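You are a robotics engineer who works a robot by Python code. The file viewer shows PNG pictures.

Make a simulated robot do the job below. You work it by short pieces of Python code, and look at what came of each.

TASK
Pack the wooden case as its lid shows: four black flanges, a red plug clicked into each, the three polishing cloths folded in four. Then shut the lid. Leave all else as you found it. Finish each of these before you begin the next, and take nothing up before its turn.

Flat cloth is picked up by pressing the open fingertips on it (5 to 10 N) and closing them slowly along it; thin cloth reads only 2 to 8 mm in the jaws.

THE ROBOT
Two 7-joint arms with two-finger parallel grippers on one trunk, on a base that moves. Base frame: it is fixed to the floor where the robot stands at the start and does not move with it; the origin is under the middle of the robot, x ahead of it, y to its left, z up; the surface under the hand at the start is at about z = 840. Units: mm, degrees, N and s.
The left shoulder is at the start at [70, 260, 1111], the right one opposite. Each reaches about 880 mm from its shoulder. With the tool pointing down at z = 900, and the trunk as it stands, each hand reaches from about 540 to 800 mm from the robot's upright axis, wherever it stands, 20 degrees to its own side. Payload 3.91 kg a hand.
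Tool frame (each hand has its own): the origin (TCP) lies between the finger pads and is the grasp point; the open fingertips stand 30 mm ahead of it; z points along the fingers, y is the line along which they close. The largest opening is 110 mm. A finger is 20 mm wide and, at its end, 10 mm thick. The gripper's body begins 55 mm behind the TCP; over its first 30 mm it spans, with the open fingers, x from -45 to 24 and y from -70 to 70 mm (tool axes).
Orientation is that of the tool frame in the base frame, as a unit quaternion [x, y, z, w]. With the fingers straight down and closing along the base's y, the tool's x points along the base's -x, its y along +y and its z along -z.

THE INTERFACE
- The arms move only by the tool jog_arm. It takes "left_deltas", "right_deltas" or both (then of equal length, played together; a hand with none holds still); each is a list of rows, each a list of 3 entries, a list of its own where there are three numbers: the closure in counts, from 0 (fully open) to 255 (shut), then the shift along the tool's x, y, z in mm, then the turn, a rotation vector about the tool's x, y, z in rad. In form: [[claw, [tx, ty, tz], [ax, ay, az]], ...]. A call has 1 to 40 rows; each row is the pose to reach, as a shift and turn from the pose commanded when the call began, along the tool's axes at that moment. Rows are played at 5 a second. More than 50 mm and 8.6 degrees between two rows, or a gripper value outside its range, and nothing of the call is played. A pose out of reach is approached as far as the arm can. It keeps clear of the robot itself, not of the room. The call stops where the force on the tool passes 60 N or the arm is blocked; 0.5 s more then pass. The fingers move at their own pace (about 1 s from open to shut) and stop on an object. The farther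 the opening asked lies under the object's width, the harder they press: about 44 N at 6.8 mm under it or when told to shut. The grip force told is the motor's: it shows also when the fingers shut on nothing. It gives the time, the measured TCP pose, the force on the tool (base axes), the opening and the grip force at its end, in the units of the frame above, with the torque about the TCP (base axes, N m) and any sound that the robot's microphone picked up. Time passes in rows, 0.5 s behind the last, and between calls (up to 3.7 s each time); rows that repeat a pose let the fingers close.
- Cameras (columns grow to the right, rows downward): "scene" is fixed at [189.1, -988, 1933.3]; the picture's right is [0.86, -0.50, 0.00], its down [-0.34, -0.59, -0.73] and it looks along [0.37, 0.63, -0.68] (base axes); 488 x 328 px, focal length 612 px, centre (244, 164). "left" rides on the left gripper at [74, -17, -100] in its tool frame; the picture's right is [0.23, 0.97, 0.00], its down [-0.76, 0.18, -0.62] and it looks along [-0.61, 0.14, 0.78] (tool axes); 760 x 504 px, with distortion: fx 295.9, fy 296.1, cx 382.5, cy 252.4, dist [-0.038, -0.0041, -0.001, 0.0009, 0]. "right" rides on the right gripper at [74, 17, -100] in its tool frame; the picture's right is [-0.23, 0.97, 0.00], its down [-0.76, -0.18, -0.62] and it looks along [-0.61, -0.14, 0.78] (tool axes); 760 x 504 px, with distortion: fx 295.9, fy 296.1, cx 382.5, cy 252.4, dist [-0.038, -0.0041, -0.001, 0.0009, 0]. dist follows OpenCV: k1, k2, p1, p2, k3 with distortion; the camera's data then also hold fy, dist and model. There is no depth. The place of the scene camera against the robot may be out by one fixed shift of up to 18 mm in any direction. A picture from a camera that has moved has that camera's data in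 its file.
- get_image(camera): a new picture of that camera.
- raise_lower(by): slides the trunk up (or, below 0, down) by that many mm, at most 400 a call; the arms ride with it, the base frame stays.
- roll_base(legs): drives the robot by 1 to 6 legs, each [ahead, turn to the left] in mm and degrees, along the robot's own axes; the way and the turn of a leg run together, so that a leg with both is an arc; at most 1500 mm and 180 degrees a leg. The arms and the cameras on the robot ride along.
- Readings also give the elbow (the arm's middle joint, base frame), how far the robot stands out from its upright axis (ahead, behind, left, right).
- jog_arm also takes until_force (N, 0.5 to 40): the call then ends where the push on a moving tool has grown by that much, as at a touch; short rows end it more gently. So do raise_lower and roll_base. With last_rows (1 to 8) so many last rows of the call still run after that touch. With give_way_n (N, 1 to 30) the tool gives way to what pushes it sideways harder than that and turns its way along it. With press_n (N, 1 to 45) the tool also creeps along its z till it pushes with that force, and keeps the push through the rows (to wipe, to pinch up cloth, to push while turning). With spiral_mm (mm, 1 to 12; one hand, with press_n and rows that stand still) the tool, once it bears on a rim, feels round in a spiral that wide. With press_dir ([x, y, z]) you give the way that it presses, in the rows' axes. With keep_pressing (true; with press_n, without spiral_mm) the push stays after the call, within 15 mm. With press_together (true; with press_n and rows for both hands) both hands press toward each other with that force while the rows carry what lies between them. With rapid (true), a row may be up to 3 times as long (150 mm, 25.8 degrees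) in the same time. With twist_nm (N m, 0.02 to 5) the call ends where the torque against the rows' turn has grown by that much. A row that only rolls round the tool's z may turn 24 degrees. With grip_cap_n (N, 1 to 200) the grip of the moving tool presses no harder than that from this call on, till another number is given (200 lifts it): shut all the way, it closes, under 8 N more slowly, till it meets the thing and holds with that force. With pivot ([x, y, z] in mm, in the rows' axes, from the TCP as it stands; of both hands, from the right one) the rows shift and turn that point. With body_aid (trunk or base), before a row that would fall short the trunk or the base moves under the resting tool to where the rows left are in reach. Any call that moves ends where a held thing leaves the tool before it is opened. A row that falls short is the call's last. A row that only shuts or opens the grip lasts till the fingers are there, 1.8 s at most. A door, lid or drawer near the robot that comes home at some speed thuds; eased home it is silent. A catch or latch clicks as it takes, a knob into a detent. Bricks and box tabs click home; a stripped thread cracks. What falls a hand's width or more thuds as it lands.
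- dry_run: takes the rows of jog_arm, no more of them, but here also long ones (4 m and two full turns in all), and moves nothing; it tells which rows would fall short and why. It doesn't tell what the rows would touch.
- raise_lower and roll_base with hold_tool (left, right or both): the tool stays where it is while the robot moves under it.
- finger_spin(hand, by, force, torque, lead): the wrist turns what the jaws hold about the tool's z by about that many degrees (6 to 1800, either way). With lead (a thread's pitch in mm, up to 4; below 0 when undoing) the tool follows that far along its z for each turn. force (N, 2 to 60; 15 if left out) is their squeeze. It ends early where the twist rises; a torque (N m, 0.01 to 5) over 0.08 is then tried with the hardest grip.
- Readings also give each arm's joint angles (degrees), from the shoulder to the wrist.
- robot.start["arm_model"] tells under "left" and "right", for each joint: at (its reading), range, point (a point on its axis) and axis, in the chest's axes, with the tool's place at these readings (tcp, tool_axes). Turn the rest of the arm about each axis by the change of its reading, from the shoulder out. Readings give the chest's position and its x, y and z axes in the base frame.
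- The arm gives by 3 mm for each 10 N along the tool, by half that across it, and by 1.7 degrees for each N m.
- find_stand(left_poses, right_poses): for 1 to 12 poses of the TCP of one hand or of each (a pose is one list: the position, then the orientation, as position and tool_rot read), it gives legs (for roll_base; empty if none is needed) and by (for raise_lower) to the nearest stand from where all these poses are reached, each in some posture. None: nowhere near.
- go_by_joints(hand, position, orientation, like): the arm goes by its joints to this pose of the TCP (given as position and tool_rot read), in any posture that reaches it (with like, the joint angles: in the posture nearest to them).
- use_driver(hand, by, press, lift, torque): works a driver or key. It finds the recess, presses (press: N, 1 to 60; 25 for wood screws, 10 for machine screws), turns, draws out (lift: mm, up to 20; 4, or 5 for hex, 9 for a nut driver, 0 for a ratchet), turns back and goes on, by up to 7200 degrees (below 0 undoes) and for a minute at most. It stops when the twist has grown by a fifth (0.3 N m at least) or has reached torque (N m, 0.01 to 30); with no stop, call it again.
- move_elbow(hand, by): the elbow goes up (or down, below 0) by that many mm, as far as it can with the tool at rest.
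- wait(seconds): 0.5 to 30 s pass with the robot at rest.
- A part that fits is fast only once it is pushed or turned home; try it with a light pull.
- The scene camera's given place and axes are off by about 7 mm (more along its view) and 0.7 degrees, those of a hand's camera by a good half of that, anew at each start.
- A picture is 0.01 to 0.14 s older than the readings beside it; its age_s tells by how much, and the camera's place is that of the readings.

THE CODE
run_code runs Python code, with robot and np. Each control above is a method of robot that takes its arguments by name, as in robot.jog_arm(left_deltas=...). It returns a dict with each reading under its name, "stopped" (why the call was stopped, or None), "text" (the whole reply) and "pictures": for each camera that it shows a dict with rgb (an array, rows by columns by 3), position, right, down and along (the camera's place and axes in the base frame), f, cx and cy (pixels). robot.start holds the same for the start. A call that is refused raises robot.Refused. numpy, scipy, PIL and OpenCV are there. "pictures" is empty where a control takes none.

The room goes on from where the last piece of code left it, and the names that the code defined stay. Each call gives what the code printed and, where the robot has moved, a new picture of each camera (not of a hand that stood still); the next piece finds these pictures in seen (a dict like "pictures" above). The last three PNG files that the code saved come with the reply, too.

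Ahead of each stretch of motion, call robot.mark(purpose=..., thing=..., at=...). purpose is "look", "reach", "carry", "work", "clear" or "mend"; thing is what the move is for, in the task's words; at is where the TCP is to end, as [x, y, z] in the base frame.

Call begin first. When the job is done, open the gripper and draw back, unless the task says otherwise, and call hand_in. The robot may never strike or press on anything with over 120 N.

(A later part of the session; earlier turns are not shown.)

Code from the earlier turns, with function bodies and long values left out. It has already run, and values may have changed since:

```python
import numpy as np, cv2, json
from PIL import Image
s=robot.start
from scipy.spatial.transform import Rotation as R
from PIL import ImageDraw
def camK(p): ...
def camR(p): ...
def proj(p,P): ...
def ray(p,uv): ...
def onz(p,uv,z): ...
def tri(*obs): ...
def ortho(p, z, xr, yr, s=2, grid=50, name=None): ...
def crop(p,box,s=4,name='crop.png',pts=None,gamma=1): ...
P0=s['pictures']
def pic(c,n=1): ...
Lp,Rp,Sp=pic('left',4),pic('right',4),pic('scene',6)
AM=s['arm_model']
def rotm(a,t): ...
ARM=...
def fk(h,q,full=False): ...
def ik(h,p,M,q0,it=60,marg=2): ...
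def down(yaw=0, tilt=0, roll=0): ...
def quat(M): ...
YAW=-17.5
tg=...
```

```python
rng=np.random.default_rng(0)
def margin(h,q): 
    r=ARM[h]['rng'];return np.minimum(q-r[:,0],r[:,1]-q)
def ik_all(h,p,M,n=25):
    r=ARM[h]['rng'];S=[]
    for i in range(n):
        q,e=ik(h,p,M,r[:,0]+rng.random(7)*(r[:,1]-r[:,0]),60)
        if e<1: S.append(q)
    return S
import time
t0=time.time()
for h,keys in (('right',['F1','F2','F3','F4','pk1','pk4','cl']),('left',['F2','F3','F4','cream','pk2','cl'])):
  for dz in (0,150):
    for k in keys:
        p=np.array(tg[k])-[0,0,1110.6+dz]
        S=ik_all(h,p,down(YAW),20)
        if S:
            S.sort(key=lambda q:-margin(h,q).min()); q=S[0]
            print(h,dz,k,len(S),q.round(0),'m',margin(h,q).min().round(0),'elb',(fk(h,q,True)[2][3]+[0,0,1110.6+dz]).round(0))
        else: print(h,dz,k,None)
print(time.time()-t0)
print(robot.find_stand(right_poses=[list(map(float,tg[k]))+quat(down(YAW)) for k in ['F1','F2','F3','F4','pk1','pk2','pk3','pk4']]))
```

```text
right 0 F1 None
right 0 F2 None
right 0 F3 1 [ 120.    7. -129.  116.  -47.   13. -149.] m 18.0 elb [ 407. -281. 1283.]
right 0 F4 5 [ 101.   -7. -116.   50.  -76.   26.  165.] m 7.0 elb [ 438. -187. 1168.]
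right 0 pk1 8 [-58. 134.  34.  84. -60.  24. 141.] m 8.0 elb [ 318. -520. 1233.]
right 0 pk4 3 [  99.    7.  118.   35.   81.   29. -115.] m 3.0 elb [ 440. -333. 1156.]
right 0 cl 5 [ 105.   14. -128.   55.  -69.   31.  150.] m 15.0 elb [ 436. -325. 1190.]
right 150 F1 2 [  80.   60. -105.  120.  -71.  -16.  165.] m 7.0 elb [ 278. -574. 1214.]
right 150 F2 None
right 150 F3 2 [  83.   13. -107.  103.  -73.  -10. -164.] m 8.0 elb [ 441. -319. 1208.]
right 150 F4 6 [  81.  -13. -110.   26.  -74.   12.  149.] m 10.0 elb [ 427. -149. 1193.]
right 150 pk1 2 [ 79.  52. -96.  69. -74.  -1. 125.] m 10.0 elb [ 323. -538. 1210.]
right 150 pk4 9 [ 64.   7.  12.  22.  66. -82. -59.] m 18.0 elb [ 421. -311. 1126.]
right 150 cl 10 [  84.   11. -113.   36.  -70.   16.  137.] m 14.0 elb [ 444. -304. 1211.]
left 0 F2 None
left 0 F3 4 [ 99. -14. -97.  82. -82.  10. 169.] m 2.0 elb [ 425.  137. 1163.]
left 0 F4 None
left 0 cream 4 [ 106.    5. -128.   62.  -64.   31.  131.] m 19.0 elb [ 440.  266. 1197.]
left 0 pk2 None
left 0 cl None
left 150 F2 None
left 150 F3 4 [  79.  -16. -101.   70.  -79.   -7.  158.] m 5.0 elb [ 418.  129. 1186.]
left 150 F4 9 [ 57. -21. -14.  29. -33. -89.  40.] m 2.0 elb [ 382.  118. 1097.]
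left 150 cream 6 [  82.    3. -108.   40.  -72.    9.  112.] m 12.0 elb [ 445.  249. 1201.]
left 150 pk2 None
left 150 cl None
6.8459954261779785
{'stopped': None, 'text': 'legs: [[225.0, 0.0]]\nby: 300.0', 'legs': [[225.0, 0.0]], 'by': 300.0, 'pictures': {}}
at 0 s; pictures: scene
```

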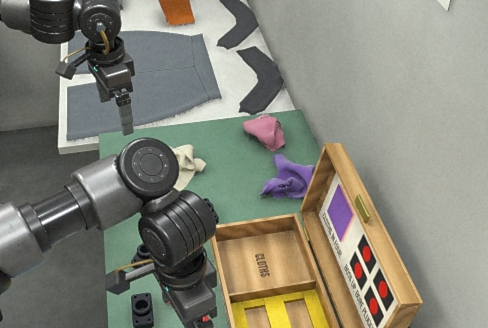

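```python
def ikn(h,p,M,q0,it=80,w=0.15,pref=None):
    # IK with a null-space push away from the joint limits
    q=np.array(q0,float);r=ARM[h]['rng'];lo,hi=r[:,0]+1,r[:,1]-1
    for k in range(it):
        x,T,pts,axs=fk(h,q,True)
        e=np.r_[p-x,200*R.from_matrix(M@T.T).as_rotvec()]
        J=np.r_[np.cross(axs,x-pts).T,200*axs.T]
        Ji=J.T@np.linalg.inv(J@J.T+30*np.eye(6))
        g=(np.exp(-(q-r[:,0])/15)-np.exp(-(r[:,1]-q)/15))*30*(1 if k<it-12 else 0)
        dq=np.degrees(Ji@e)+w*(np.eye(7)-Ji@J)@g*3
        dq*=min(1,12/max(np.abs(dq).max(),1e-9))
        q=np.clip(q+dq,lo,hi)
    x,T=fk(h,q); return q,np.linalg.norm(np.r_[p-x,200*R.from_matrix(M@T.T).as_rotvec()])
seedD=np.array([30,10,0,60,0,-85,0.])
print(fk('right',seedD))
for tilt in (0,20):
  for dz in (120,200,300):
    print('tilt',tilt,'dz',dz,' cols y=',list(range(100,-601,-100)))
    for x in range(800,299,-70):
        row=[]
        for y in range(100,-601,-100):
            q,e=ikn('right',np.array([x,y,870-1110.6-dz]),down(0,tilt),seedD,35)
            row.append(f'{margin("right",q).min():4.0f}' if e<1.5 else '   .')
        print(x,''.join(row))
```

```text
(array([ 606.69, -387.28, -522.64]), array([[-0.99,  0.09,  0.08],
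       [ 0.07,  0.98, -0.16],
       [-0.09, -0.15, -0.98]]))
tilt 0 dz 120  cols y= [100, 0, -100, -200, -300, -400, -500, -600]
800    .   .   .   .   .   .   .   .
730    .   .   .  19  24   .   .   .
660    .   3   9   6   5   8  15   .
590    .   3   .   .   .   .   2  11
520    .   .   .   .   .   .   .   1
450    .   .   .   .   .   .   .   .
380    .   .   .   .   .   .   .   .
310    .   .   .   .   .   .   .   .
tilt 0 dz 200  cols y= [100, 0, -100, -200, -300, -400, -500, -600]
800    .   .   .   .   .   .   .   .
730    .   .   .   .   .   .   .   .
660    .   2  12  19  18  22  24   .
590    .   6  11   8   8  10  15  26
520    .   8   3   1   1   3   7  14
450    4   2   .   .   .   .   1   7
380    3   .   .   .   .   .   .   2
310    .   .   .   .   .   .   .   .
tilt 0 dz 300  cols y= [100, 0, -100, -200, -300, -400, -500, -600]
800    .   .   .   .   .   .   .   .
730    .   .   .   .   .   .   .   .
660    .   .   .  17  20   .   .   .
590    .   6  14  20  26  29  35   .
520    .   9  16  19  19  20  25  34
450    3  13  16  15  15  16  19  25
380    7  16  14  14  14  14  16  20
310   12  14  14  15  15  14  14  17
tilt 20 dz 120  cols y= [100, 0, -100, -200, -300, -400, -500, -600]
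800    .   .   .  11  11   .   .   .
730    .   6  14  20  25  30  37   .
660    .  10  17  18  18  19  23  31
590    4  14  11  10  10  11  14  19
520    8   7   5   5   5   5   7  10
450    5   1   .   1   1   .   1   4
380    .   .   .   .   .   .   .   .
310    .   .   .   .   .   .   .   .
tilt 20 dz 200  cols y= [100, 0, -100, -200, -300, -400, -500, -600]
800    .   .   .   .   .   .   .   .
730    .   .  15  21  27  33   .   .
660    .  10  17  22  25  29  36  29
590    4  14  21  23  23  24  26  32
520    9  20  19  19  19  19  20  23
450   14  15  15  17  17  15  15  16
380   12  10  12  16  16  13  10  11
310    7   6  10   8   7  11   6   6
tilt 20 dz 300  cols y= [100, 0, -100, -200, -300, -400, -500, -600]
800    .   .   .   .   .   .   .   .
730    .   .   .   .   .   .   .   .
660    .   6  17  23  27  32  26   .
590    .  14  21  24  26  29  36  32
520    7  18  25  26  23  23  29  40
450   12  24  32  30  20  16  22  34
380   17  28  31  32  15   6  14  28
310   19  24  28  25  12   .   9  23
at 0 s; pictures: none, as the robot has not moved
```

```python
tg2={'F1':((385,-382,885),-3),'F2':((386,-240,885),-17),'F3':((450,-97,885),-52),'F4':((633,-45,885),-3),'P4':((547,-82,885),0),'pk1':((545,-497,895),-17.5),'pk3':((630,-530,895),-17.5),'pk4':((665,-425,895),-17.5),'F2h':((386,-240,970),-17),'F3h':((450,-97,970),-52),'F4h':((633,-45,970),-3),'pk2h':((580,-395,970),-17.5)}
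print('         ',' '.join(f'{k:>5}' for k in tg2))
for tilt in (0,8,15):
  for dz in (200,230,260,290,315):
    row=[]
    for k,(p,yw) in tg2.items():
        q,e=ikn('right',np.array(p)-[0,0,1110.6+dz],down(yw,tilt),seedD,40)
        row.append(f'{margin("right",q).min():5.0f}' if e<1.5 else f'{-e:5.0f}')
    print(f'{tilt:3d} {dz:4d} ',' '.join(row))
```

```text
F1    F2    F3    F4    P4   pk1   pk3   pk4   F2h   F3h   F4h  pk2h
  0  200    -42   -46   -26     8     4     5    21    20  -156  -107     4   -39
  0  230    -13   -16     1     8     9    10    27    26  -111   -76     8   -17
  0  260      4     3     6     9    14    15    24    28   -73   -48     8     2
  0  290      9     9    11     8    14    20    -7    -3   -40   -21     8     7
  0  315     14    14    16    -7    14    25   -18   -14   -16     1     8    11
  8  200     -6    -8   -19    10     9    10    23    22  -109  -100     8   -13
  8  230      6     5     2    11    14    15    28    27   -68   -69    11     3
  8  260     11    11     7    11    17    20    34    33   -34   -41    10     8
  8  290     17    17    13    11    17    26    33    34    -3   -15    10    12
  8  315     18    22    17    10    17    30    20    26     5     2    11    17
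 15  200      7     6   -18    13    14    16    27    26   -68   -97    11     4
 15  230     12    12     2    13    20    21    32    31   -32   -67    13     8
 15  260     17    18     7    13    20    26    38    33     1   -39    13    13
 15  290     13    24    13    13    20    31    40    33     7   -14    13    18
 15  315     12    28    17    13    20    33    36    34    12     2    13    22
at 0 s; pictures: none, as the robot has not moved
```

```python
ST=dict(s)
LOG=[]
def upd(r,show=True,hands=('left','right')):
    global ST
    ST.update({k:v for k,v in r.items() if k not in('pictures',)})
    LOG.append({k:v for k,v in r.items() if k not in('pictures',)})
    if show:
        extra=[l for l in r['text'].split('\n') if not any(l.startswith(k) for k in('time','left_','right_','trunk','robot x','stands','chest'))]
        print('t',r.get('time'),'stopped:',r['stopped'],extra,'chest',r.get('chest position'))
        for h in hands:
            if h+'_position' in r: print(' ',h,r[h+'_position'],'ypr',ang(pose(h)[1]),'F',r[h+'_contact_force'],'T',r[h+'_ft_torque'],'w',r[h+'_gripper_width'],'g',r[h+'_grip_force'],'q',np.round(r[h+'_joint angles']).astype(int).tolist())
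    return r
def pose(h): return np.array(ST[h+'_position'],float),R.from_quat(ST[h+'_tool_rot']).as_matrix()
def ang(M):
    e=(R.from_matrix(M)*R.from_quat([0,1,0,0]).inv()).as_euler('ZYX',degrees=True); return np.round([e[0],-e[1],e[2]],1).tolist()
GRIP={'left':0,'right':0}
def cnt(w): return float(np.clip(255*(1-w/110.),0,255))
def mkrows(WP,v=42,w=7.5,blend=0.35,acc=0.4,hold=0):
    # WP: {hand:[(pos,M,width or None),...]}, equal counts; rounded corners, eased ends
    hs=list(WP);n=len(WP[hs[0]]);K={}
    for h in hs:
        p0,M0=pose(h);P=[p0];Ms=[M0];G=[GRIP[h]]
        for wp in WP[h]:
            P.append(np.array(wp[0],float) if wp[0] is not None else P[-1]);Ms.append(wp[1] if len(wp)>1 and wp[1] is not None else Ms[-1]);G.append(cnt(wp[2]) if len(wp)>2 and wp[2] is not None else G[-1])
        K[h]=(np.array(P),Ms,np.array(G))
    vs=np.broadcast_to(v,n)
    T=[max(1e-3,max(max(np.linalg.norm(K[h][0][i+1]-K[h][0][i])/vs[i],np.degrees(R.from_matrix(K[h][1][i].T@K[h][1][i+1]).magnitude())/w) for h in hs)) for i in range(n)]
    S=np.r_[0,np.cumsum(T)];L=S[-1]
    ta=min(1/acc,np.sqrt(L/acc)); vp=acc*ta; tot=L/vp+ta
    N=max(1,int(np.ceil(tot-1e-6)));tt=np.arange(1,N+1)*tot/N
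    ss=np.where(tt<ta,.5*acc*tt**2,np.where(tt>tot-ta,L-.5*acc*(tot-tt)**2,.5*acc*ta**2+vp*(tt-ta)))
    out={};traj={}
    for h in hs:
        P,Ms,G=K[h]
        def at(x):
            i=min(n-1,max(0,np.searchsorted(S,x)-1));f=np.clip((x-S[i])/T[i],0,1)
            return P[i]+f*(P[i+1]-P[i]),Ms[i]@R.from_rotvec(f*R.from_matrix(Ms[i].T@Ms[i+1]).as_rotvec()).as_matrix(),G[i]+f*(G[i+1]-G[i])
        rows=[];traj[h]=[]
        for x in ss:
            p,M,g=at(x)
            for j in range(1,n):
                b=blend*min(T[j-1],T[j])
                if b>0 and abs(x-S[j])<b:
                    f=(x-S[j]+b)/(2*b);p=(1-f)**2*at(S[j]-b)[0]+2*f*(1-f)*P[j]+f*f*at(S[j]+b)[0]
            traj[h].append((p,M))
            rows.append([int(round(g)),[float(a) for a in Ms[0].T@(p-P[0])],[float(a) for a in R.from_matrix(Ms[0].T@M).as_rotvec()]])
        out[h+'_deltas']=rows+[rows[-1]]*hold
    return out,traj
def go(L=None,Rr=None,v=42,w=7.5,blend=.35,acc=.4,hold=0,dry=False,show=True,**kw):
    WP={}
    if L is not None: WP['left']=L
    if Rr is not None: WP['right']=Rr
    rows,traj=mkrows(WP,v,w,blend,acc,hold)
    if dry:
        r=robot.dry_run(**rows);print('dry',len(list(rows.values())[0]),r['text']);return r
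    r=robot.jog_arm(**rows,**kw)
    for h in WP: GRIP[h]=rows[h+'_deltas'][-1][0]
    return upd(r,show,tuple(WP))
def grip(L=None,Rr=None,n=1,show=True,**kw):
    rows={}
    for h,wd in(('left',L),('right',Rr)):
        if wd is not None: GRIP[h]=int(round(cnt(wd)));rows[h+'_deltas']=[[GRIP[h],[0,0,0],[0,0,0]]]*n
    return upd(robot.jog_arm(**rows,**kw),show,tuple(k[:-7] for k in rows))
def mark(p,t,at): robot.mark(purpose=p,thing=t,at=[float(round(a,1)) for a in at])
VIEWS={'L0':Lp,'R0':Rp,'S0':Sp}
Rp['tool']=pose('right');Lp['tool']=pose('left')
def view(c,name,n=2):
    p=pic(c,n)
    if c!='scene': p['tool']=pose(c)
    VIEWS[name]=p;return p
hov=np.array([400,-384,965.]);Mh=down(-5,12)
q,e=ikn('right',hov-[0,0,1410.6],Mh,seedD);print(q,e)
mark('reach','black flange 1',hov)
upd(robot.raise_lower(by=300))
upd(robot.go_by_joints(hand='right',position=hov.tolist(),orientation=quat(Mh),like=q.tolist()))
view('right','R1');view('left','L1');view('scene','S1',4)
```

```text
[  -1.86    6.26   10.94  118.42   26.07 -107.43  -29.34] 8.155667747980259e-14
t 4.2 stopped: None [] chest [0.3, -0.5, 1410.2]
  left [456.2, -37.9, 1537.6] ypr [0.0, -0.0, 0.0] F [0.1, 0.0, 0.0] T [0.0, 0.02, 0.0] w 109.9 g 0.2 q [160, -14, -137, 75, -26, 81, -161]
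  right [373.4, -512.0, 1493.9] ypr [0.1, 0.0, 0.1] F [0.3, 0.3, 0.1] T [-0.04, 0.06, 0.0] w 109.9 g 0.1 q [-4, 145, 9, 96, -84, 54, 105]
Traceback (most recent call last):
  File "code8", line 76, in <module>
    upd(robot.go_by_joints(hand='right',position=hov.tolist(),orientation=quat(Mh),like=q.tolist()))
        ~~~~~~~~~~~~~~~~~~^^^^^^^^^^^^^^^^^^^^^^^^^^^^^^^^^^^^^^^^^^^^^^^^^^^^^^^^^^^^^^^^^^^^^^^^^
Refused: it found no way there; nothing moved
at 4 s; pictures: scene, right, left
```

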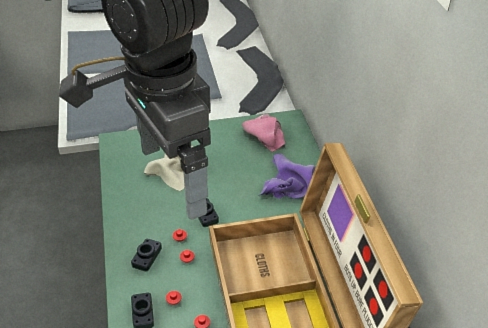

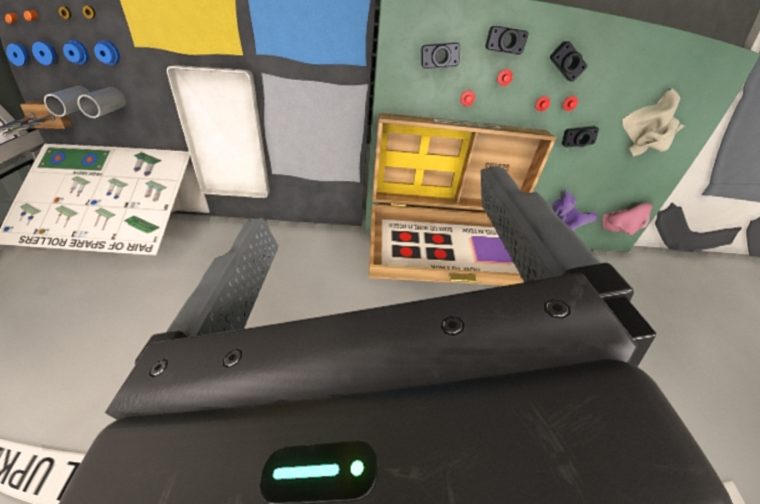

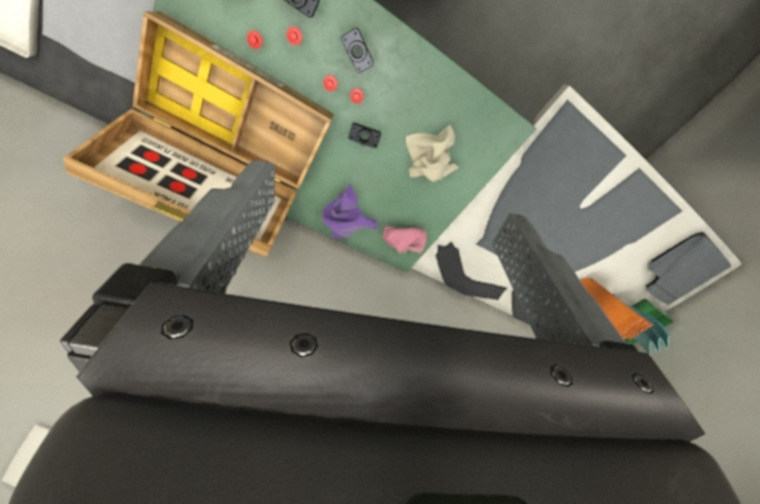

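```python
view('right','R1',4);view('left','L1',4);view('scene','S1',6)
def chest(): return np.array(ST['chest position']),np.array(ST['chest axes']).T
def fkb(h,q,full=False):
    c,A=chest();o=fk(h,q,True)
    return (A@o[0]+c,A@o[1],o[2]@A.T+c) if full else (A@o[0]+c,A@o[1])
def ikb(h,p,M,q0=None,it=80):
    c,A=chest();return ikn(h,A.T@(np.array(p,float)-c),A.T@M,seedD if q0 is None else q0,it)
def jline(h,qa,qb,n=11,pr=True):
    a=fkb(h,qa)[0];b=fkb(h,qb)[0];dev=0;zm=1e9
    for f in np.linspace(0,1,n):
        x,T,pts=fkb(h,qa+f*(qb-qa),True);t=np.clip((x-a)@(b-a)/max(1e-6,(b-a)@(b-a)),0,1);d=np.linalg.norm(x-a-t*(b-a));dev=max(dev,d);zm=min(zm,x[2])
        if pr: print(round(f,2),x.round(0),T[:,2].round(2),'elb',pts[3].round(0),round(d))
    return dev,zm
qa=np.array(ST['right_joint angles']);print(jline('right',qa,q))
rows,_=mkrows({'right':[(hov,Mh,62)]});print(robot.dry_run(**rows)['text'])
```

```text
0.0 [ 373. -512. 1494.] [ 0.  0. -1.] elb [ 124. -475. 1719.] 0
0.1 [ 418. -559. 1426.] [ 0.2   0.02 -0.98] elb [ 118. -543. 1659.] 75
0.2 [ 470. -581. 1366.] [ 0.43  0.06 -0.9 ] elb [ 112. -595. 1585.] 133
0.3 [ 519. -587. 1321.] [ 0.67  0.08 -0.74] elb [ 106. -628. 1500.] 179
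0.4 [ 555. -590. 1290.] [ 0.84  0.02 -0.54] elb [ 101. -639. 1409.] 212
0.5 [ 571. -599. 1262.] [ 0.92 -0.12 -0.36] elb [  96. -628. 1319.] 233
0.6 [ 564. -609. 1222.] [ 0.9  -0.33 -0.3 ] elb [  92. -596. 1234.] 238
0.7 [ 536. -607. 1162.] [ 0.77 -0.5  -0.38] elb [  89. -545. 1159.] 225
0.8 [ 494. -575. 1086.] [ 0.59 -0.55 -0.6 ] elb [  88. -476. 1098.] 187
0.9 [ 446. -500. 1012.] [ 0.38 -0.38 -0.84] elb [  88. -396. 1056.] 113
1.0 [ 400. -384.  964.] [ 0.21 -0.02 -0.98] elb [  88. -307. 1034.] 0
(np.float64(238.30840027300957), np.float64(964.3664000000001))
right hand would fall short: row 14, 15, 16 (row 14: joint 1, 2 at its end (1 is at the shoulder); short by 25.0 mm and 1.0 degrees; another posture of the arm reaches the last pose; with body_aid the robot looks for a place from which the rows are in reach)
at 4 s; pictures: scene
```

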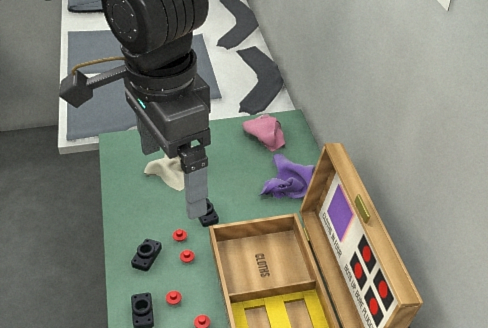

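```python
c,A=chest()
for hv in (hov,np.array([410,-400,990.])):
    S=ik_all('right',A.T@(hv-c),A.T@Mh,80)
    S.sort(key=lambda q:q[6])
    last=None
    for qq in S:
        if last is not None and np.abs(qq-last).max()<8: continue
        last=qq;d,zm=jline('right',qa,qq,21,False);print(qq.round(0),'m',margin('right',qq).min().round(0),'dev',round(d),round(zm))
    print()
```

```text
[   3.   30.  -23.  116.   78. -113.  -43.] m 2.0 dev 259 965
[   6.  -11.   38.  119.  -20. -107.  -16.] m 8.0 dev 227 965
[  12.  -16.   50.  118.  -37. -108.  -11.] m 7.0 dev 227 965
[  15.  -19.   57.  118.  -47. -109.   -8.] m 4.0 dev 228 965
[  21.  -21.   67.  117.  -60. -110.   -5.] m 2.0 dev 232 965
[ 30.  57. -48. 116. -82. -40. 137.] m 2.0 dev 207 965
[ 48.  62. -75. 117. -68. -36. 139.] m 16.0 dev 220 965
[ 60.  62. -92. 117. -61. -35. 141.] m 23.0 dev 226 965
[  82.   59. -124.  118.  -46.  -32.  145.] m 23.0 dev 231 964
[  87.   56. -133.  118.  -41.  -31.  146.] m 14.0 dev 229 962
[  92.   53. -141.  118.  -36.  -31.  148.] m 6.0 dev 227 958
[ 93.  -3. 145. 118.  40. -31. 170.] m 2.0 dev 586 959

[   1.   15.    3.  119.   40. -113.  -34.] m 2.0 dev 242 990
[   3.    1.   22.  119.    9. -112.  -26.] m 3.0 dev 233 990
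[   8.   -7.   36.  119.  -12. -112.  -20.] m 3.0 dev 229 990
[  18.  -16.   55.  119.  -40. -113.  -13.] m 2.0 dev 229 990
[ 36.  61. -51. 116. -82. -35. 138.] m 2.0 dev 202 990
[ 46.  63. -66. 117. -75. -33. 139.] m 9.0 dev 209 990
[ 51.  64. -74. 117. -71. -32. 140.] m 13.0 dev 214 990
[ 60.  65. -86. 117. -66. -31. 141.] m 18.0 dev 219 990
[  98.   55. -144.  119.  -38.  -27.  147.] m 3.0 dev 224 980
[ 98.   1. 145. 119.  39. -27. 167.] m 2.0 dev 598 980
[ 92.  -7. 132. 118.  53. -29. 170.] m 2.0 dev 555 987
at 4 s; pictures: none, as the robot has not moved
```

```python
from scipy.optimize import minimize
def plen(h,qs,n=8):
    X=[];Z=[]
    for a,b in zip(qs[:-1],qs[1:]):
        for f in np.linspace(0,1,n,endpoint=False): x,T=fkb(h,a+f*(b-a));X.append(x);Z.append(T)
    x,T=fkb(h,qs[-1]);X.append(x);Z.append(T)
    return np.linalg.norm(np.diff(X,axis=0),axis=1).sum(),sum(R.from_matrix(a.T@b).magnitude() for a,b in zip(Z[:-1],Z[1:]))
def bestmid(h,qa,qb,ext=12):
    r=ARM[h]['rng'];lo=np.maximum(np.minimum(qa,qb)-ext,r[:,0]+6);hi=np.minimum(np.maximum(qa,qb)+ext,r[:,1]-6)
    def f(m):
        a,b=plen(h,[qa,m,qb],6);return a+100*b+1.0*(np.linalg.norm(m-qa)+np.linalg.norm(qb-m))
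    o=minimize(f,np.clip((qa+qb)/2,lo,hi),bounds=list(zip(lo,hi)),method='L-BFGS-B',options=dict(eps=.05,maxiter=40));return o.x
qm=bestmid('right',qa,q);print(qm,plen('right',[qa,qm,q]),plen('right',[qa,q]))
print(jline('right',qa,qm,5),jline('right',qm,q,5))
```

```text
[ -8.19  29.79  15.09 124.03 -57.81 -78.23  58.16] (np.float64(678.1097988817303), 1.9623739332636785) (np.float64(771.2245724036987), 3.234755121348825)
0.0 [ 373. -512. 1494.] [ 0.  0. -1.] elb [ 124. -475. 1719.] 0
0.25 [ 408. -594. 1331.] [ 0.2  -0.02 -0.98] elb [ 116. -598. 1578.] 100
0.5 [ 447. -588. 1182.] [ 0.46 -0.05 -0.88] elb [  99. -639. 1395.] 115
0.75 [ 461. -535. 1081.] [ 0.64 -0.17 -0.75] elb [  76. -587. 1217.] 78
1.0 [ 426. -463. 1018.] [ 0.56 -0.37 -0.74] elb [  54. -455. 1085.] 0
0.0 [ 426. -463. 1018.] [ 0.56 -0.37 -0.74] elb [  54. -455. 1085.] 0
0.25 [ 436. -463. 1019.] [ 0.5  -0.42 -0.76] elb [  61. -421. 1066.] 10
0.5 [ 430. -457. 1007.] [ 0.39 -0.39 -0.84] elb [  69. -384. 1051.] 9
0.75 [ 415. -432.  985.] [ 0.28 -0.25 -0.93] elb [  78. -346. 1040.] 9
1.0 [ 400. -384.  964.] [ 0.21 -0.02 -0.98] elb [  88. -307. 1034.] 0
(np.float64(115.16855082652033), np.float64(1017.8708966382601)) (np.float64(10.463665470331863), np.float64(964.3664000000001))
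at 4 s; pictures: none, as the robot has not moved
```

```python
def gj(h,qq,show=True):
    x,T=fkb(h,qq);return upd(robot.go_by_joints(hand=h,position=x.tolist(),orientation=quat(T),like=[float(a) for a in qq]),show,(h,))
mark('reach','black flange 1',hov)
gj('right',qm);view('right','R2',3)
gj('right',q);view('right','R3',3)
Image.fromarray(VIEWS['R2']['rgb']).resize((1520,1008),Image.BICUBIC).save('a.png')
Image.fromarray(VIEWS['R3']['rgb']).resize((1520,1008),Image.BICUBIC).save('b.png')
print(ST['stands out'])
```

```text
t 8.6 stopped: None [] chest [0.1, -0.2, 1410.6]
  right [426.0, -463.5, 1017.5] ypr [9.4, 33.9, -27.1] F [0.1, 0.4, -1.1] T [-0.11, -0.06, -0.05] w 109.9 g 0.0 q [-9, 30, 15, 124, -55, -78, 55]
Traceback (most recent call last):
  File "code12", line 6, in <module>
    gj('right',q);view('right','R3',3)
    ~~^^^^^^^^^^^
  File "code12", line 3, in gj
    x,T=fkb(h,qq);return upd(robot.go_by_joints(hand=h,position=x.tolist(),orientation=quat(T),like=[float(a) for a in qq]),show,(h,))
                             ~~~~~~~~~~~~~~~~~~^^^^^^^^^^^^^^^^^^^^^^^^^^^^^^^^^^^^^^^^^^^^^^^^^^^^^^^^^^^^^^^^^^^^^^^^^^^^
Refused: it found no way there; nothing moved
at 9 s; pictures: scene, right
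```

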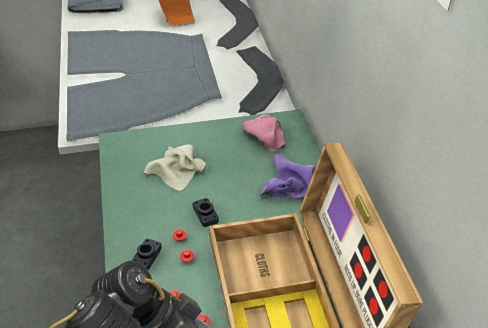

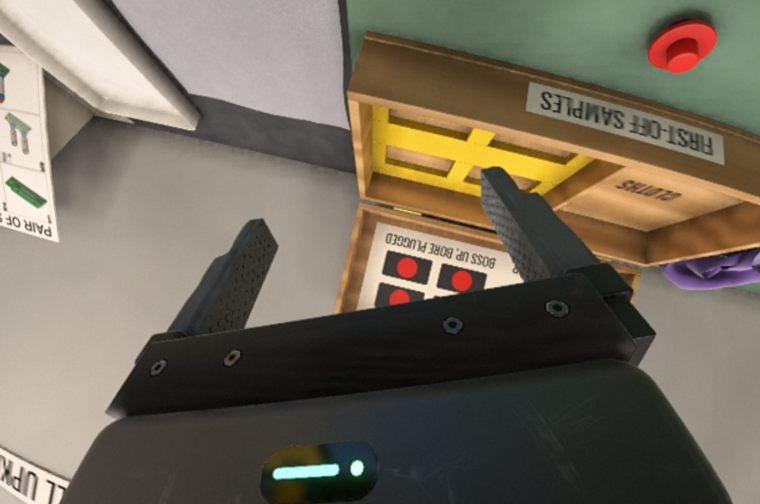

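```python
import io,contextlib
def dry(h,wps,**k):
    rows,_=mkrows({h:wps},**k);rr=rows[h+'_deltas']
    if len(rr)>40: rr=rr[::-1][::int(np.ceil(len(rr)/40))][::-1]
    t=robot.dry_run(**{h+'_deltas':rr})['text'];return f'[{len(rr)}] '+t
for tl in (12,20,28):
    print(tl,dry('right',[((400,-384,965),down(-5,tl),62)]))
    print(tl,dry('right',[((400,-384,965),down(-5,tl),62),((385,-382,885),None)]))
    print(tl,dry('right',[((400,-384,965),down(-5,tl),62),((386,-240,940),down(-17,tl)),((386,-240,885),None)]))
print(ST['stands out'])
```

```text
12 [7] right hand would fall short: row 5, 6, 7 (row 5: the arm would meet the robot's body; short by 10.0 mm and 4.0 degrees; another posture of the arm reaches the last pose; with body_aid the robot looks for a place from which the rows are in reach)
12 [9] right hand would fall short: row 5, 6 (row 5: the arm would meet the robot's body; short by 11.0 mm and 4.0 degrees; another posture of the arm reaches the last pose; with body_aid the robot looks for a place from which the rows are in reach)
12 [12] right hand would fall short: row 5, 6, 7, 8 (row 5: the arm would meet the robot's body; short by 11.0 mm and 4.0 degrees; another posture of the arm reaches the last pose; with body_aid the robot looks for a place from which the rows are in reach)
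20 [7] every row is in reach
20 [9] right hand would fall short: row 9 (row 9: the arm would meet the robot's body; short by 7.0 mm and 0.0 degrees; another posture of the arm reaches the last pose; with body_aid the robot looks for a place from which the rows are in reach)
20 [12] every row is in reach
28 [6] every row is in reach
28 [8] right hand would fall short: row 6, 7, 8 (row 6: the arm would meet the robot's body; short by 24.0 mm and 0.0 degrees; another posture of the arm reaches the last pose; with body_aid the robot looks for a place from which the rows are in reach)
28 [11] every row is in reach
[500.0, 280.0, 330.0, 540.0]
at 9 s; pictures: scene
```

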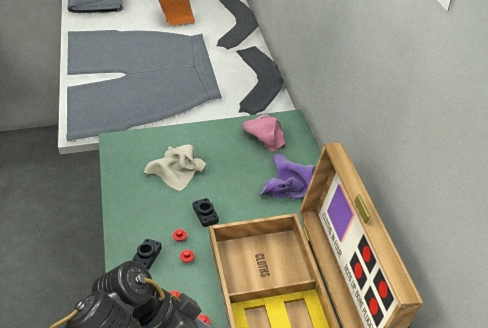

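```python
import re
def okstr(t):
    if 'every row' in t: return 'ok'
    m=re.search(r'row ([\d, to]+) \(row \d+: (.*?); short by ([\d.]+) mm and ([\d.]+)',t)
    if not m: return t[:80]
    return ('B' if 'body' in m.group(2) else ('J'+re.sub(r'\(.*','',m.group(2)).replace('joint','').replace('at its end','').replace(' ','') if 'joint' in m.group(2) else 'R'))+f'({m.group(1).replace(" ","")[-8:]}/{t[1:t.index("]")]}:{float(m.group(3)):.0f})'
for name,p in (('F1',(385,-382)),('F2',(386,-240)),('F3',(450,-97))):
  for tl in (0,8,15,20):
    out=[]
    for yw in (-90,-50,-10,30,80):
        M=down(0,tl)@R.from_euler('z',-yw,degrees=True).as_matrix()
        out.append(okstr(dry('right',[((p[0]+10,p[1],935),M,62),((p[0],p[1],885),None)])))
    print(name,tl,out)
```

```text
F1 0 ['ok', 'ok', 'B(7,8,9,10/10:10)', 'ok', 'ok']
F1 8 ['ok', 'ok', 'B(6,7/9:17)', 'ok', 'ok']
F1 15 ['ok', 'ok', 'ok', 'ok', 'ok']
F1 20 ['B(17/17:8)', 'B(12/12:7)', 'B(8/8:8)', 'B(9/9:8)', 'ok']
F2 0 ['ok', 'ok', 'B(6,7,8/10:32)', 'B(,9,10,11/11:30)', 'ok']
F2 8 ['ok', 'ok', 'ok', 'B(7/10:39)', 'ok']
F2 15 ['ok', 'ok', 'ok', 'ok', 'ok']
F2 20 ['ok', 'ok', 'ok', 'ok', 'ok']
F3 0 ['ok', 'ok', 'ok', 'B(11,12,13/13:37)', 'ok']
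F3 8 ['ok', 'ok', 'ok', 'ok', 'ok']
F3 15 ['ok', 'ok', 'ok', 'ok', 'ok']
F3 20 ['ok', 'ok', 'ok', 'ok', 'ok']
at 9 s; pictures: scene
```

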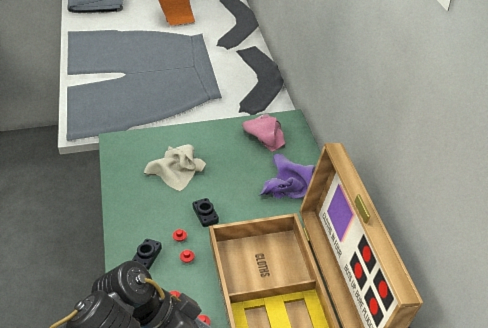

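```python
hov=np.array([385,-382,935.]);Mh=down(-5,15)
print(dry('right',[(hov,Mh,64)]))
mark('reach','black flange 1',hov)
go(Rr=[(hov,Mh,64)])
view('right','R3',3);view('scene','S2',6)
Image.fromarray(VIEWS['R3']['rgb']).resize((1520,1008),Image.BICUBIC).save('b.png')
```

```text
[7] every row is in reach
t 11.5 stopped: None ["right joints allow a turn about the tool's z of: [220.0, 0.0]"] chest [0.4, 0.5, 1410.7]
  right [385.3, -381.3, 935.2] ypr [-5.1, 14.8, -0.1] F [0.4, 0.5, -0.7] T [-0.05, 0.03, -0.02] w 63.5 g 0.0 q [-1, -11, 34, 118, -8, -98, -22]
at 12 s; pictures: scene, right, b.png
```

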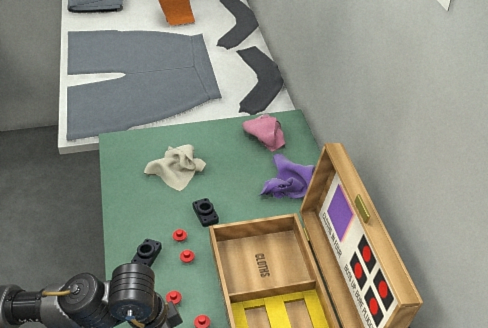

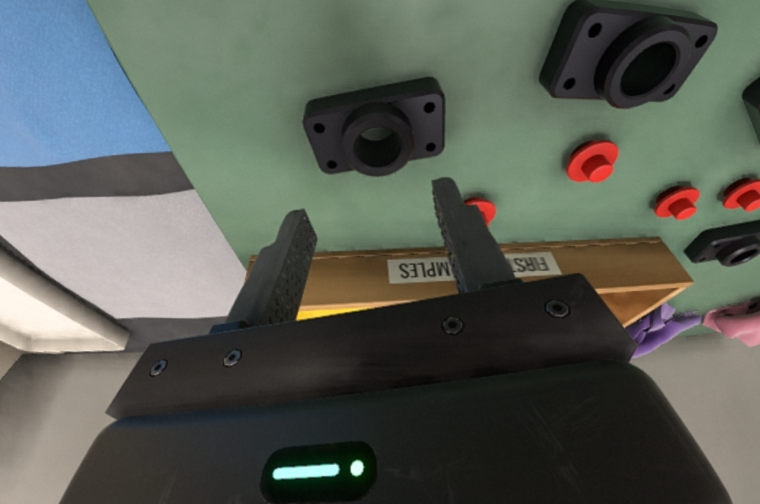

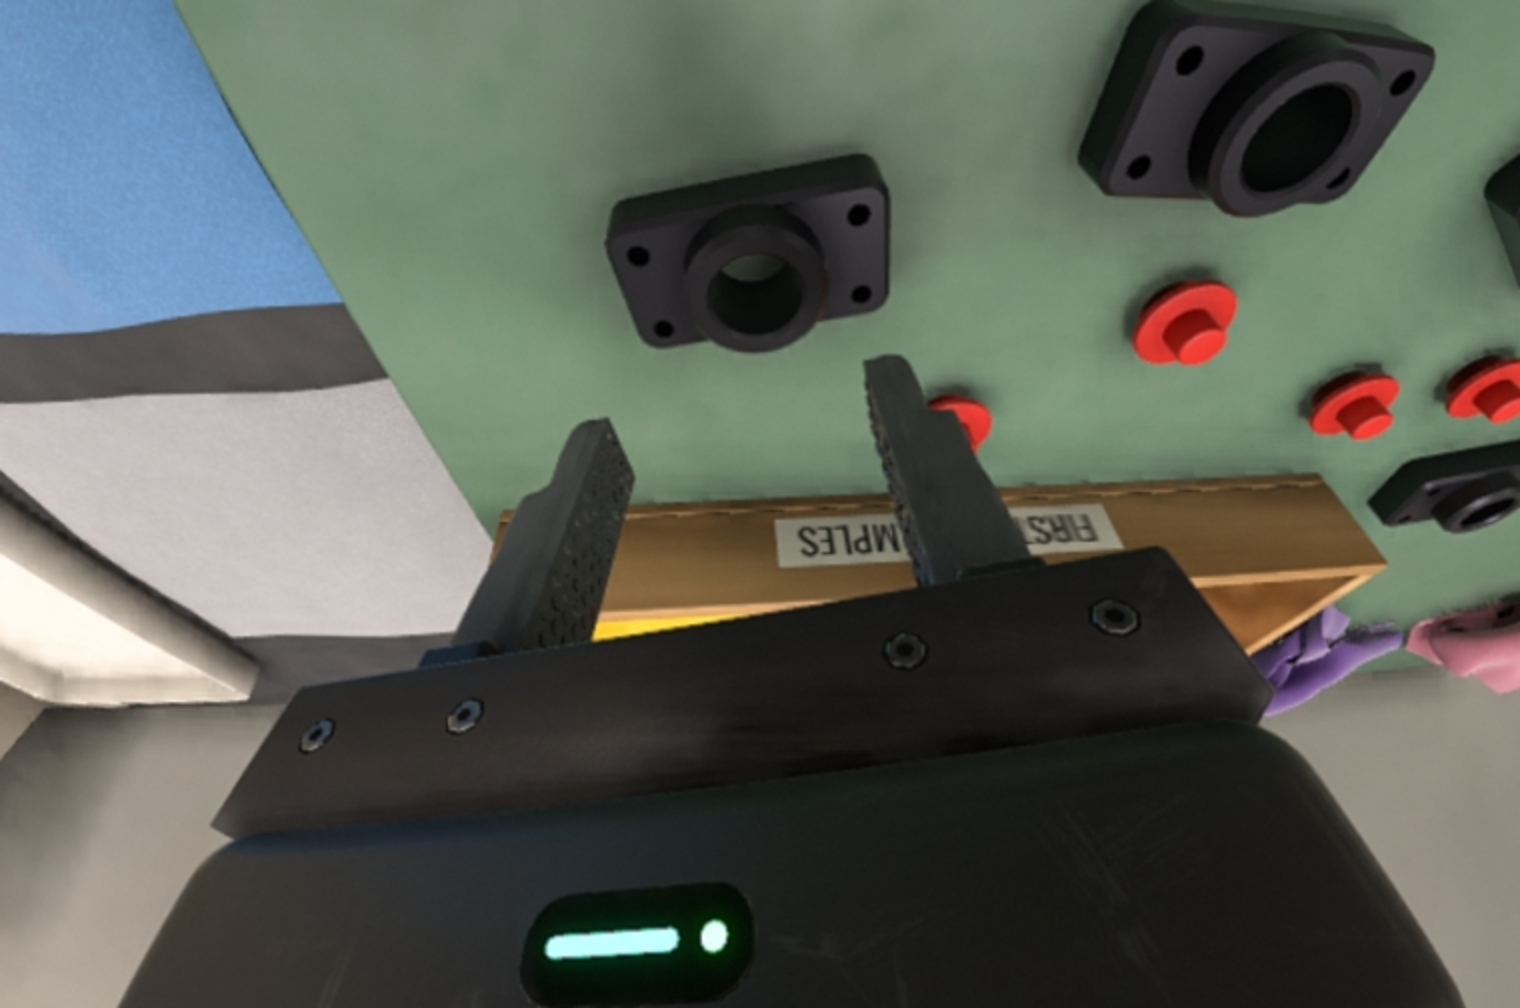

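```python
crop(VIEWS['R0'],(360,145,660,320),5,'a.png')
crop(VIEWS['R1'],(360,100,570,290),7,'b.png')
crop(VIEWS['R2'],(330,15,760,320),3,'c.png',gamma=.8)
```

```text
at 12 s; pictures: a.png, b.png, c.png
```

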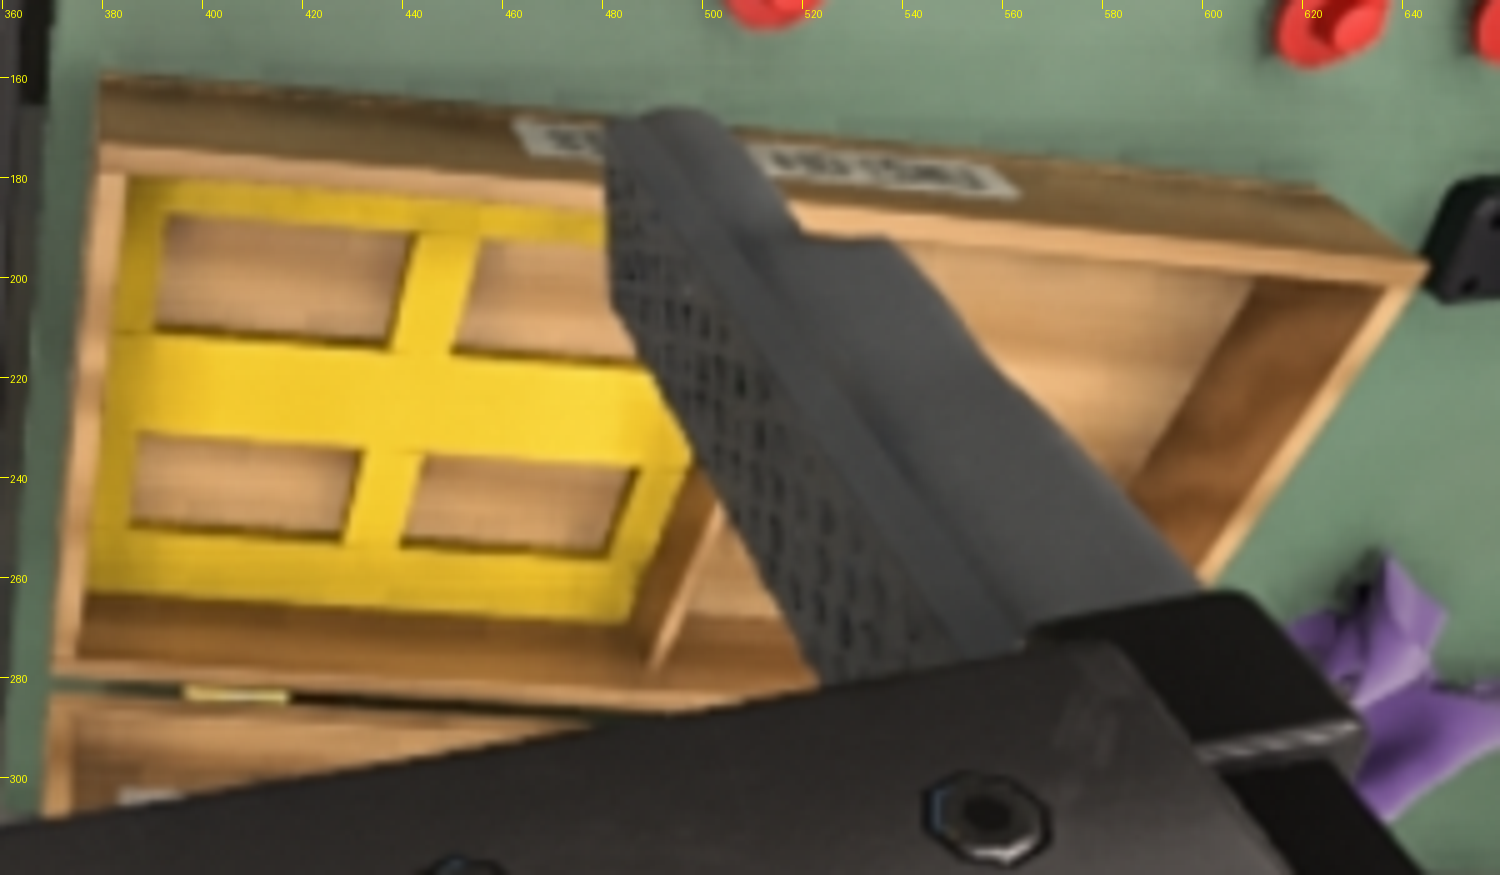

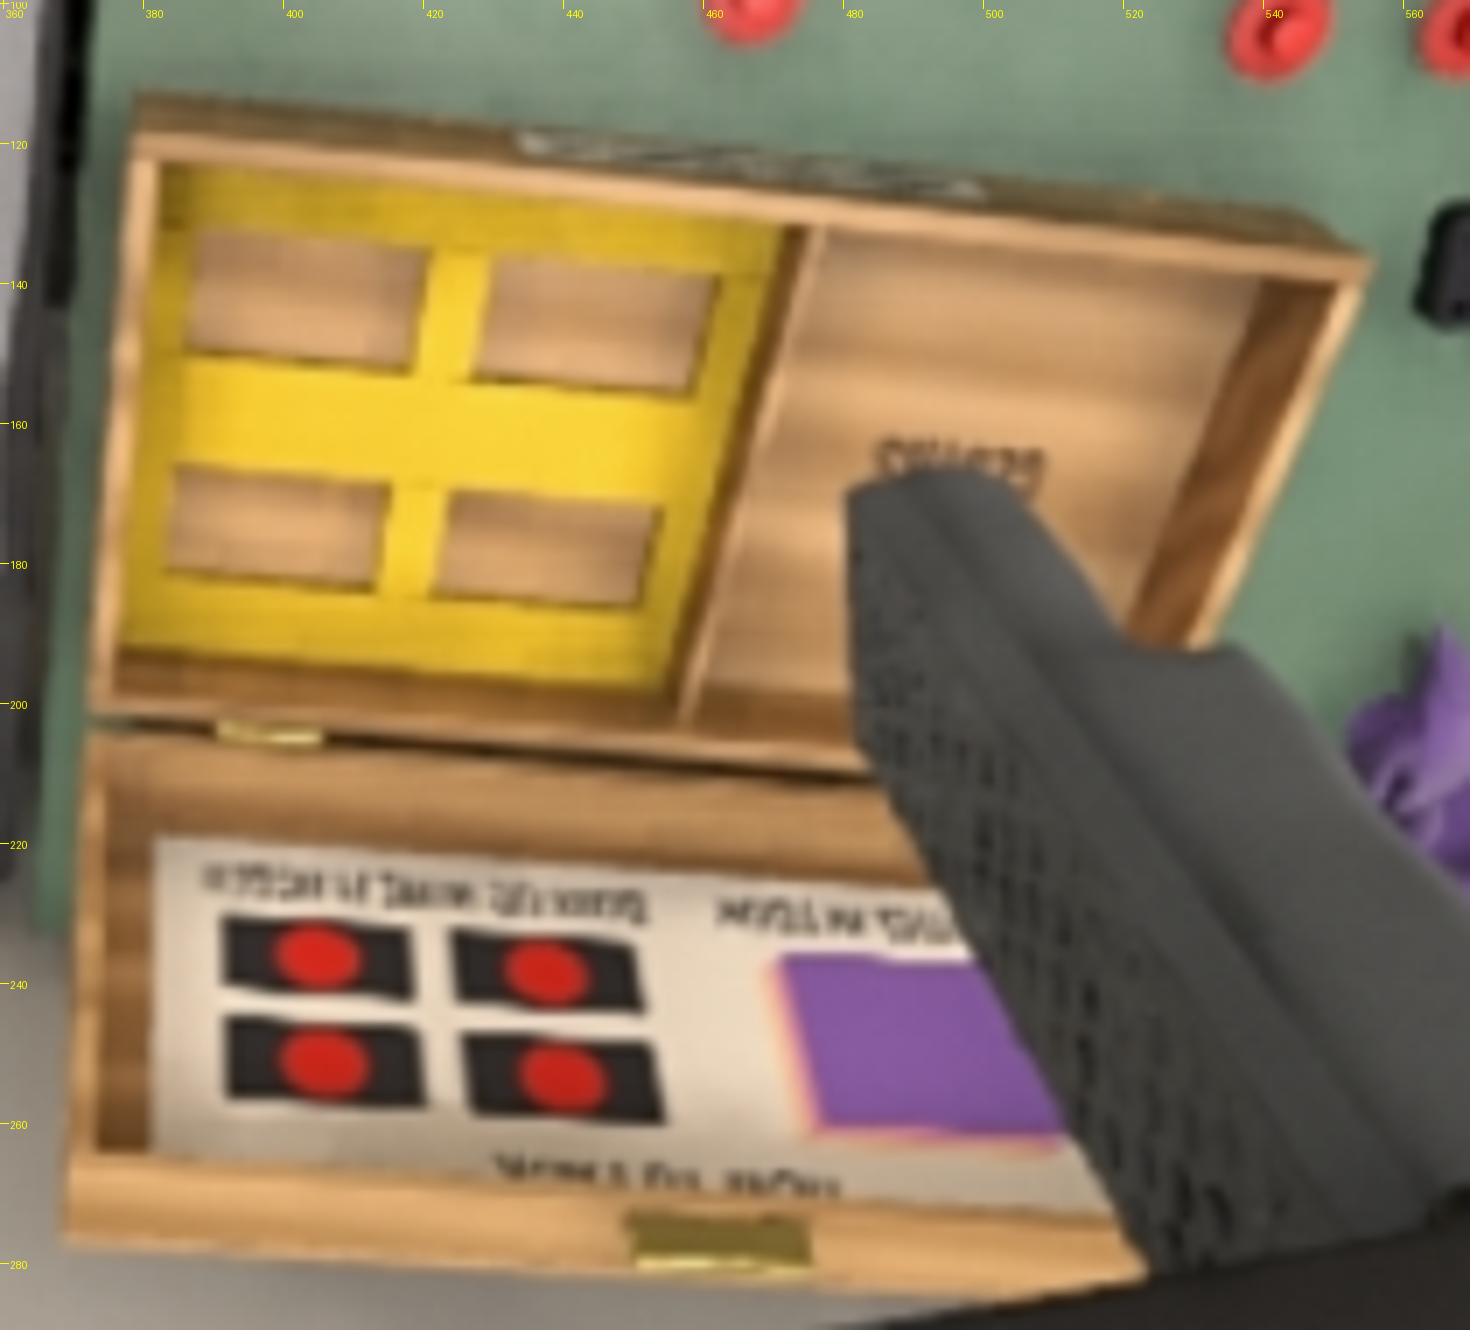

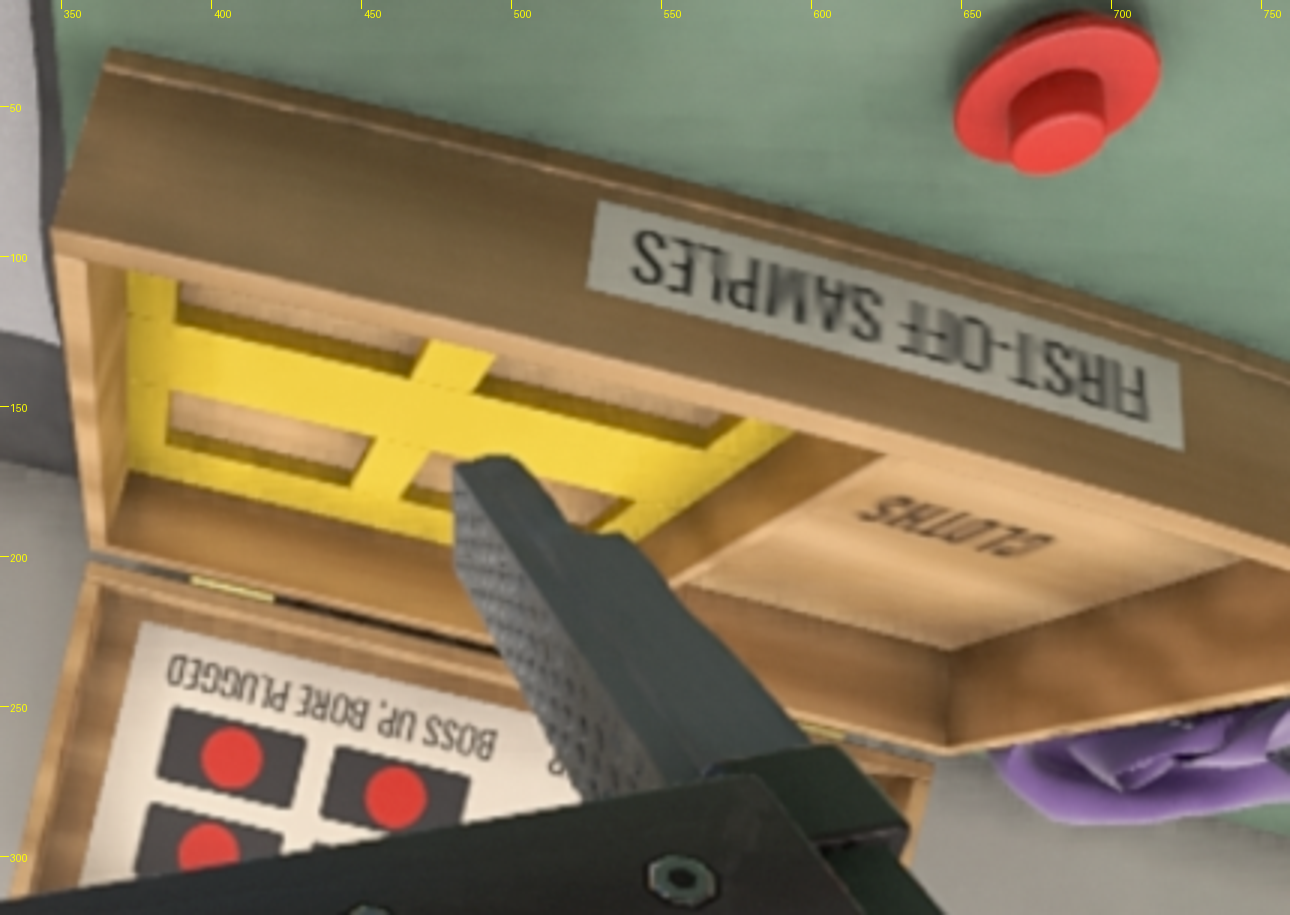

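```python
crop(VIEWS['L1'],(55,0,400,260),4,'a.png')
crop(VIEWS['L0'],(0,10,200,230),6,'b.png')
crop(VIEWS['R3'],(250,60,520,300),5,'c.png',gamma=.6)
```

```text
at 12 s; pictures: a.png, b.png, c.png
```

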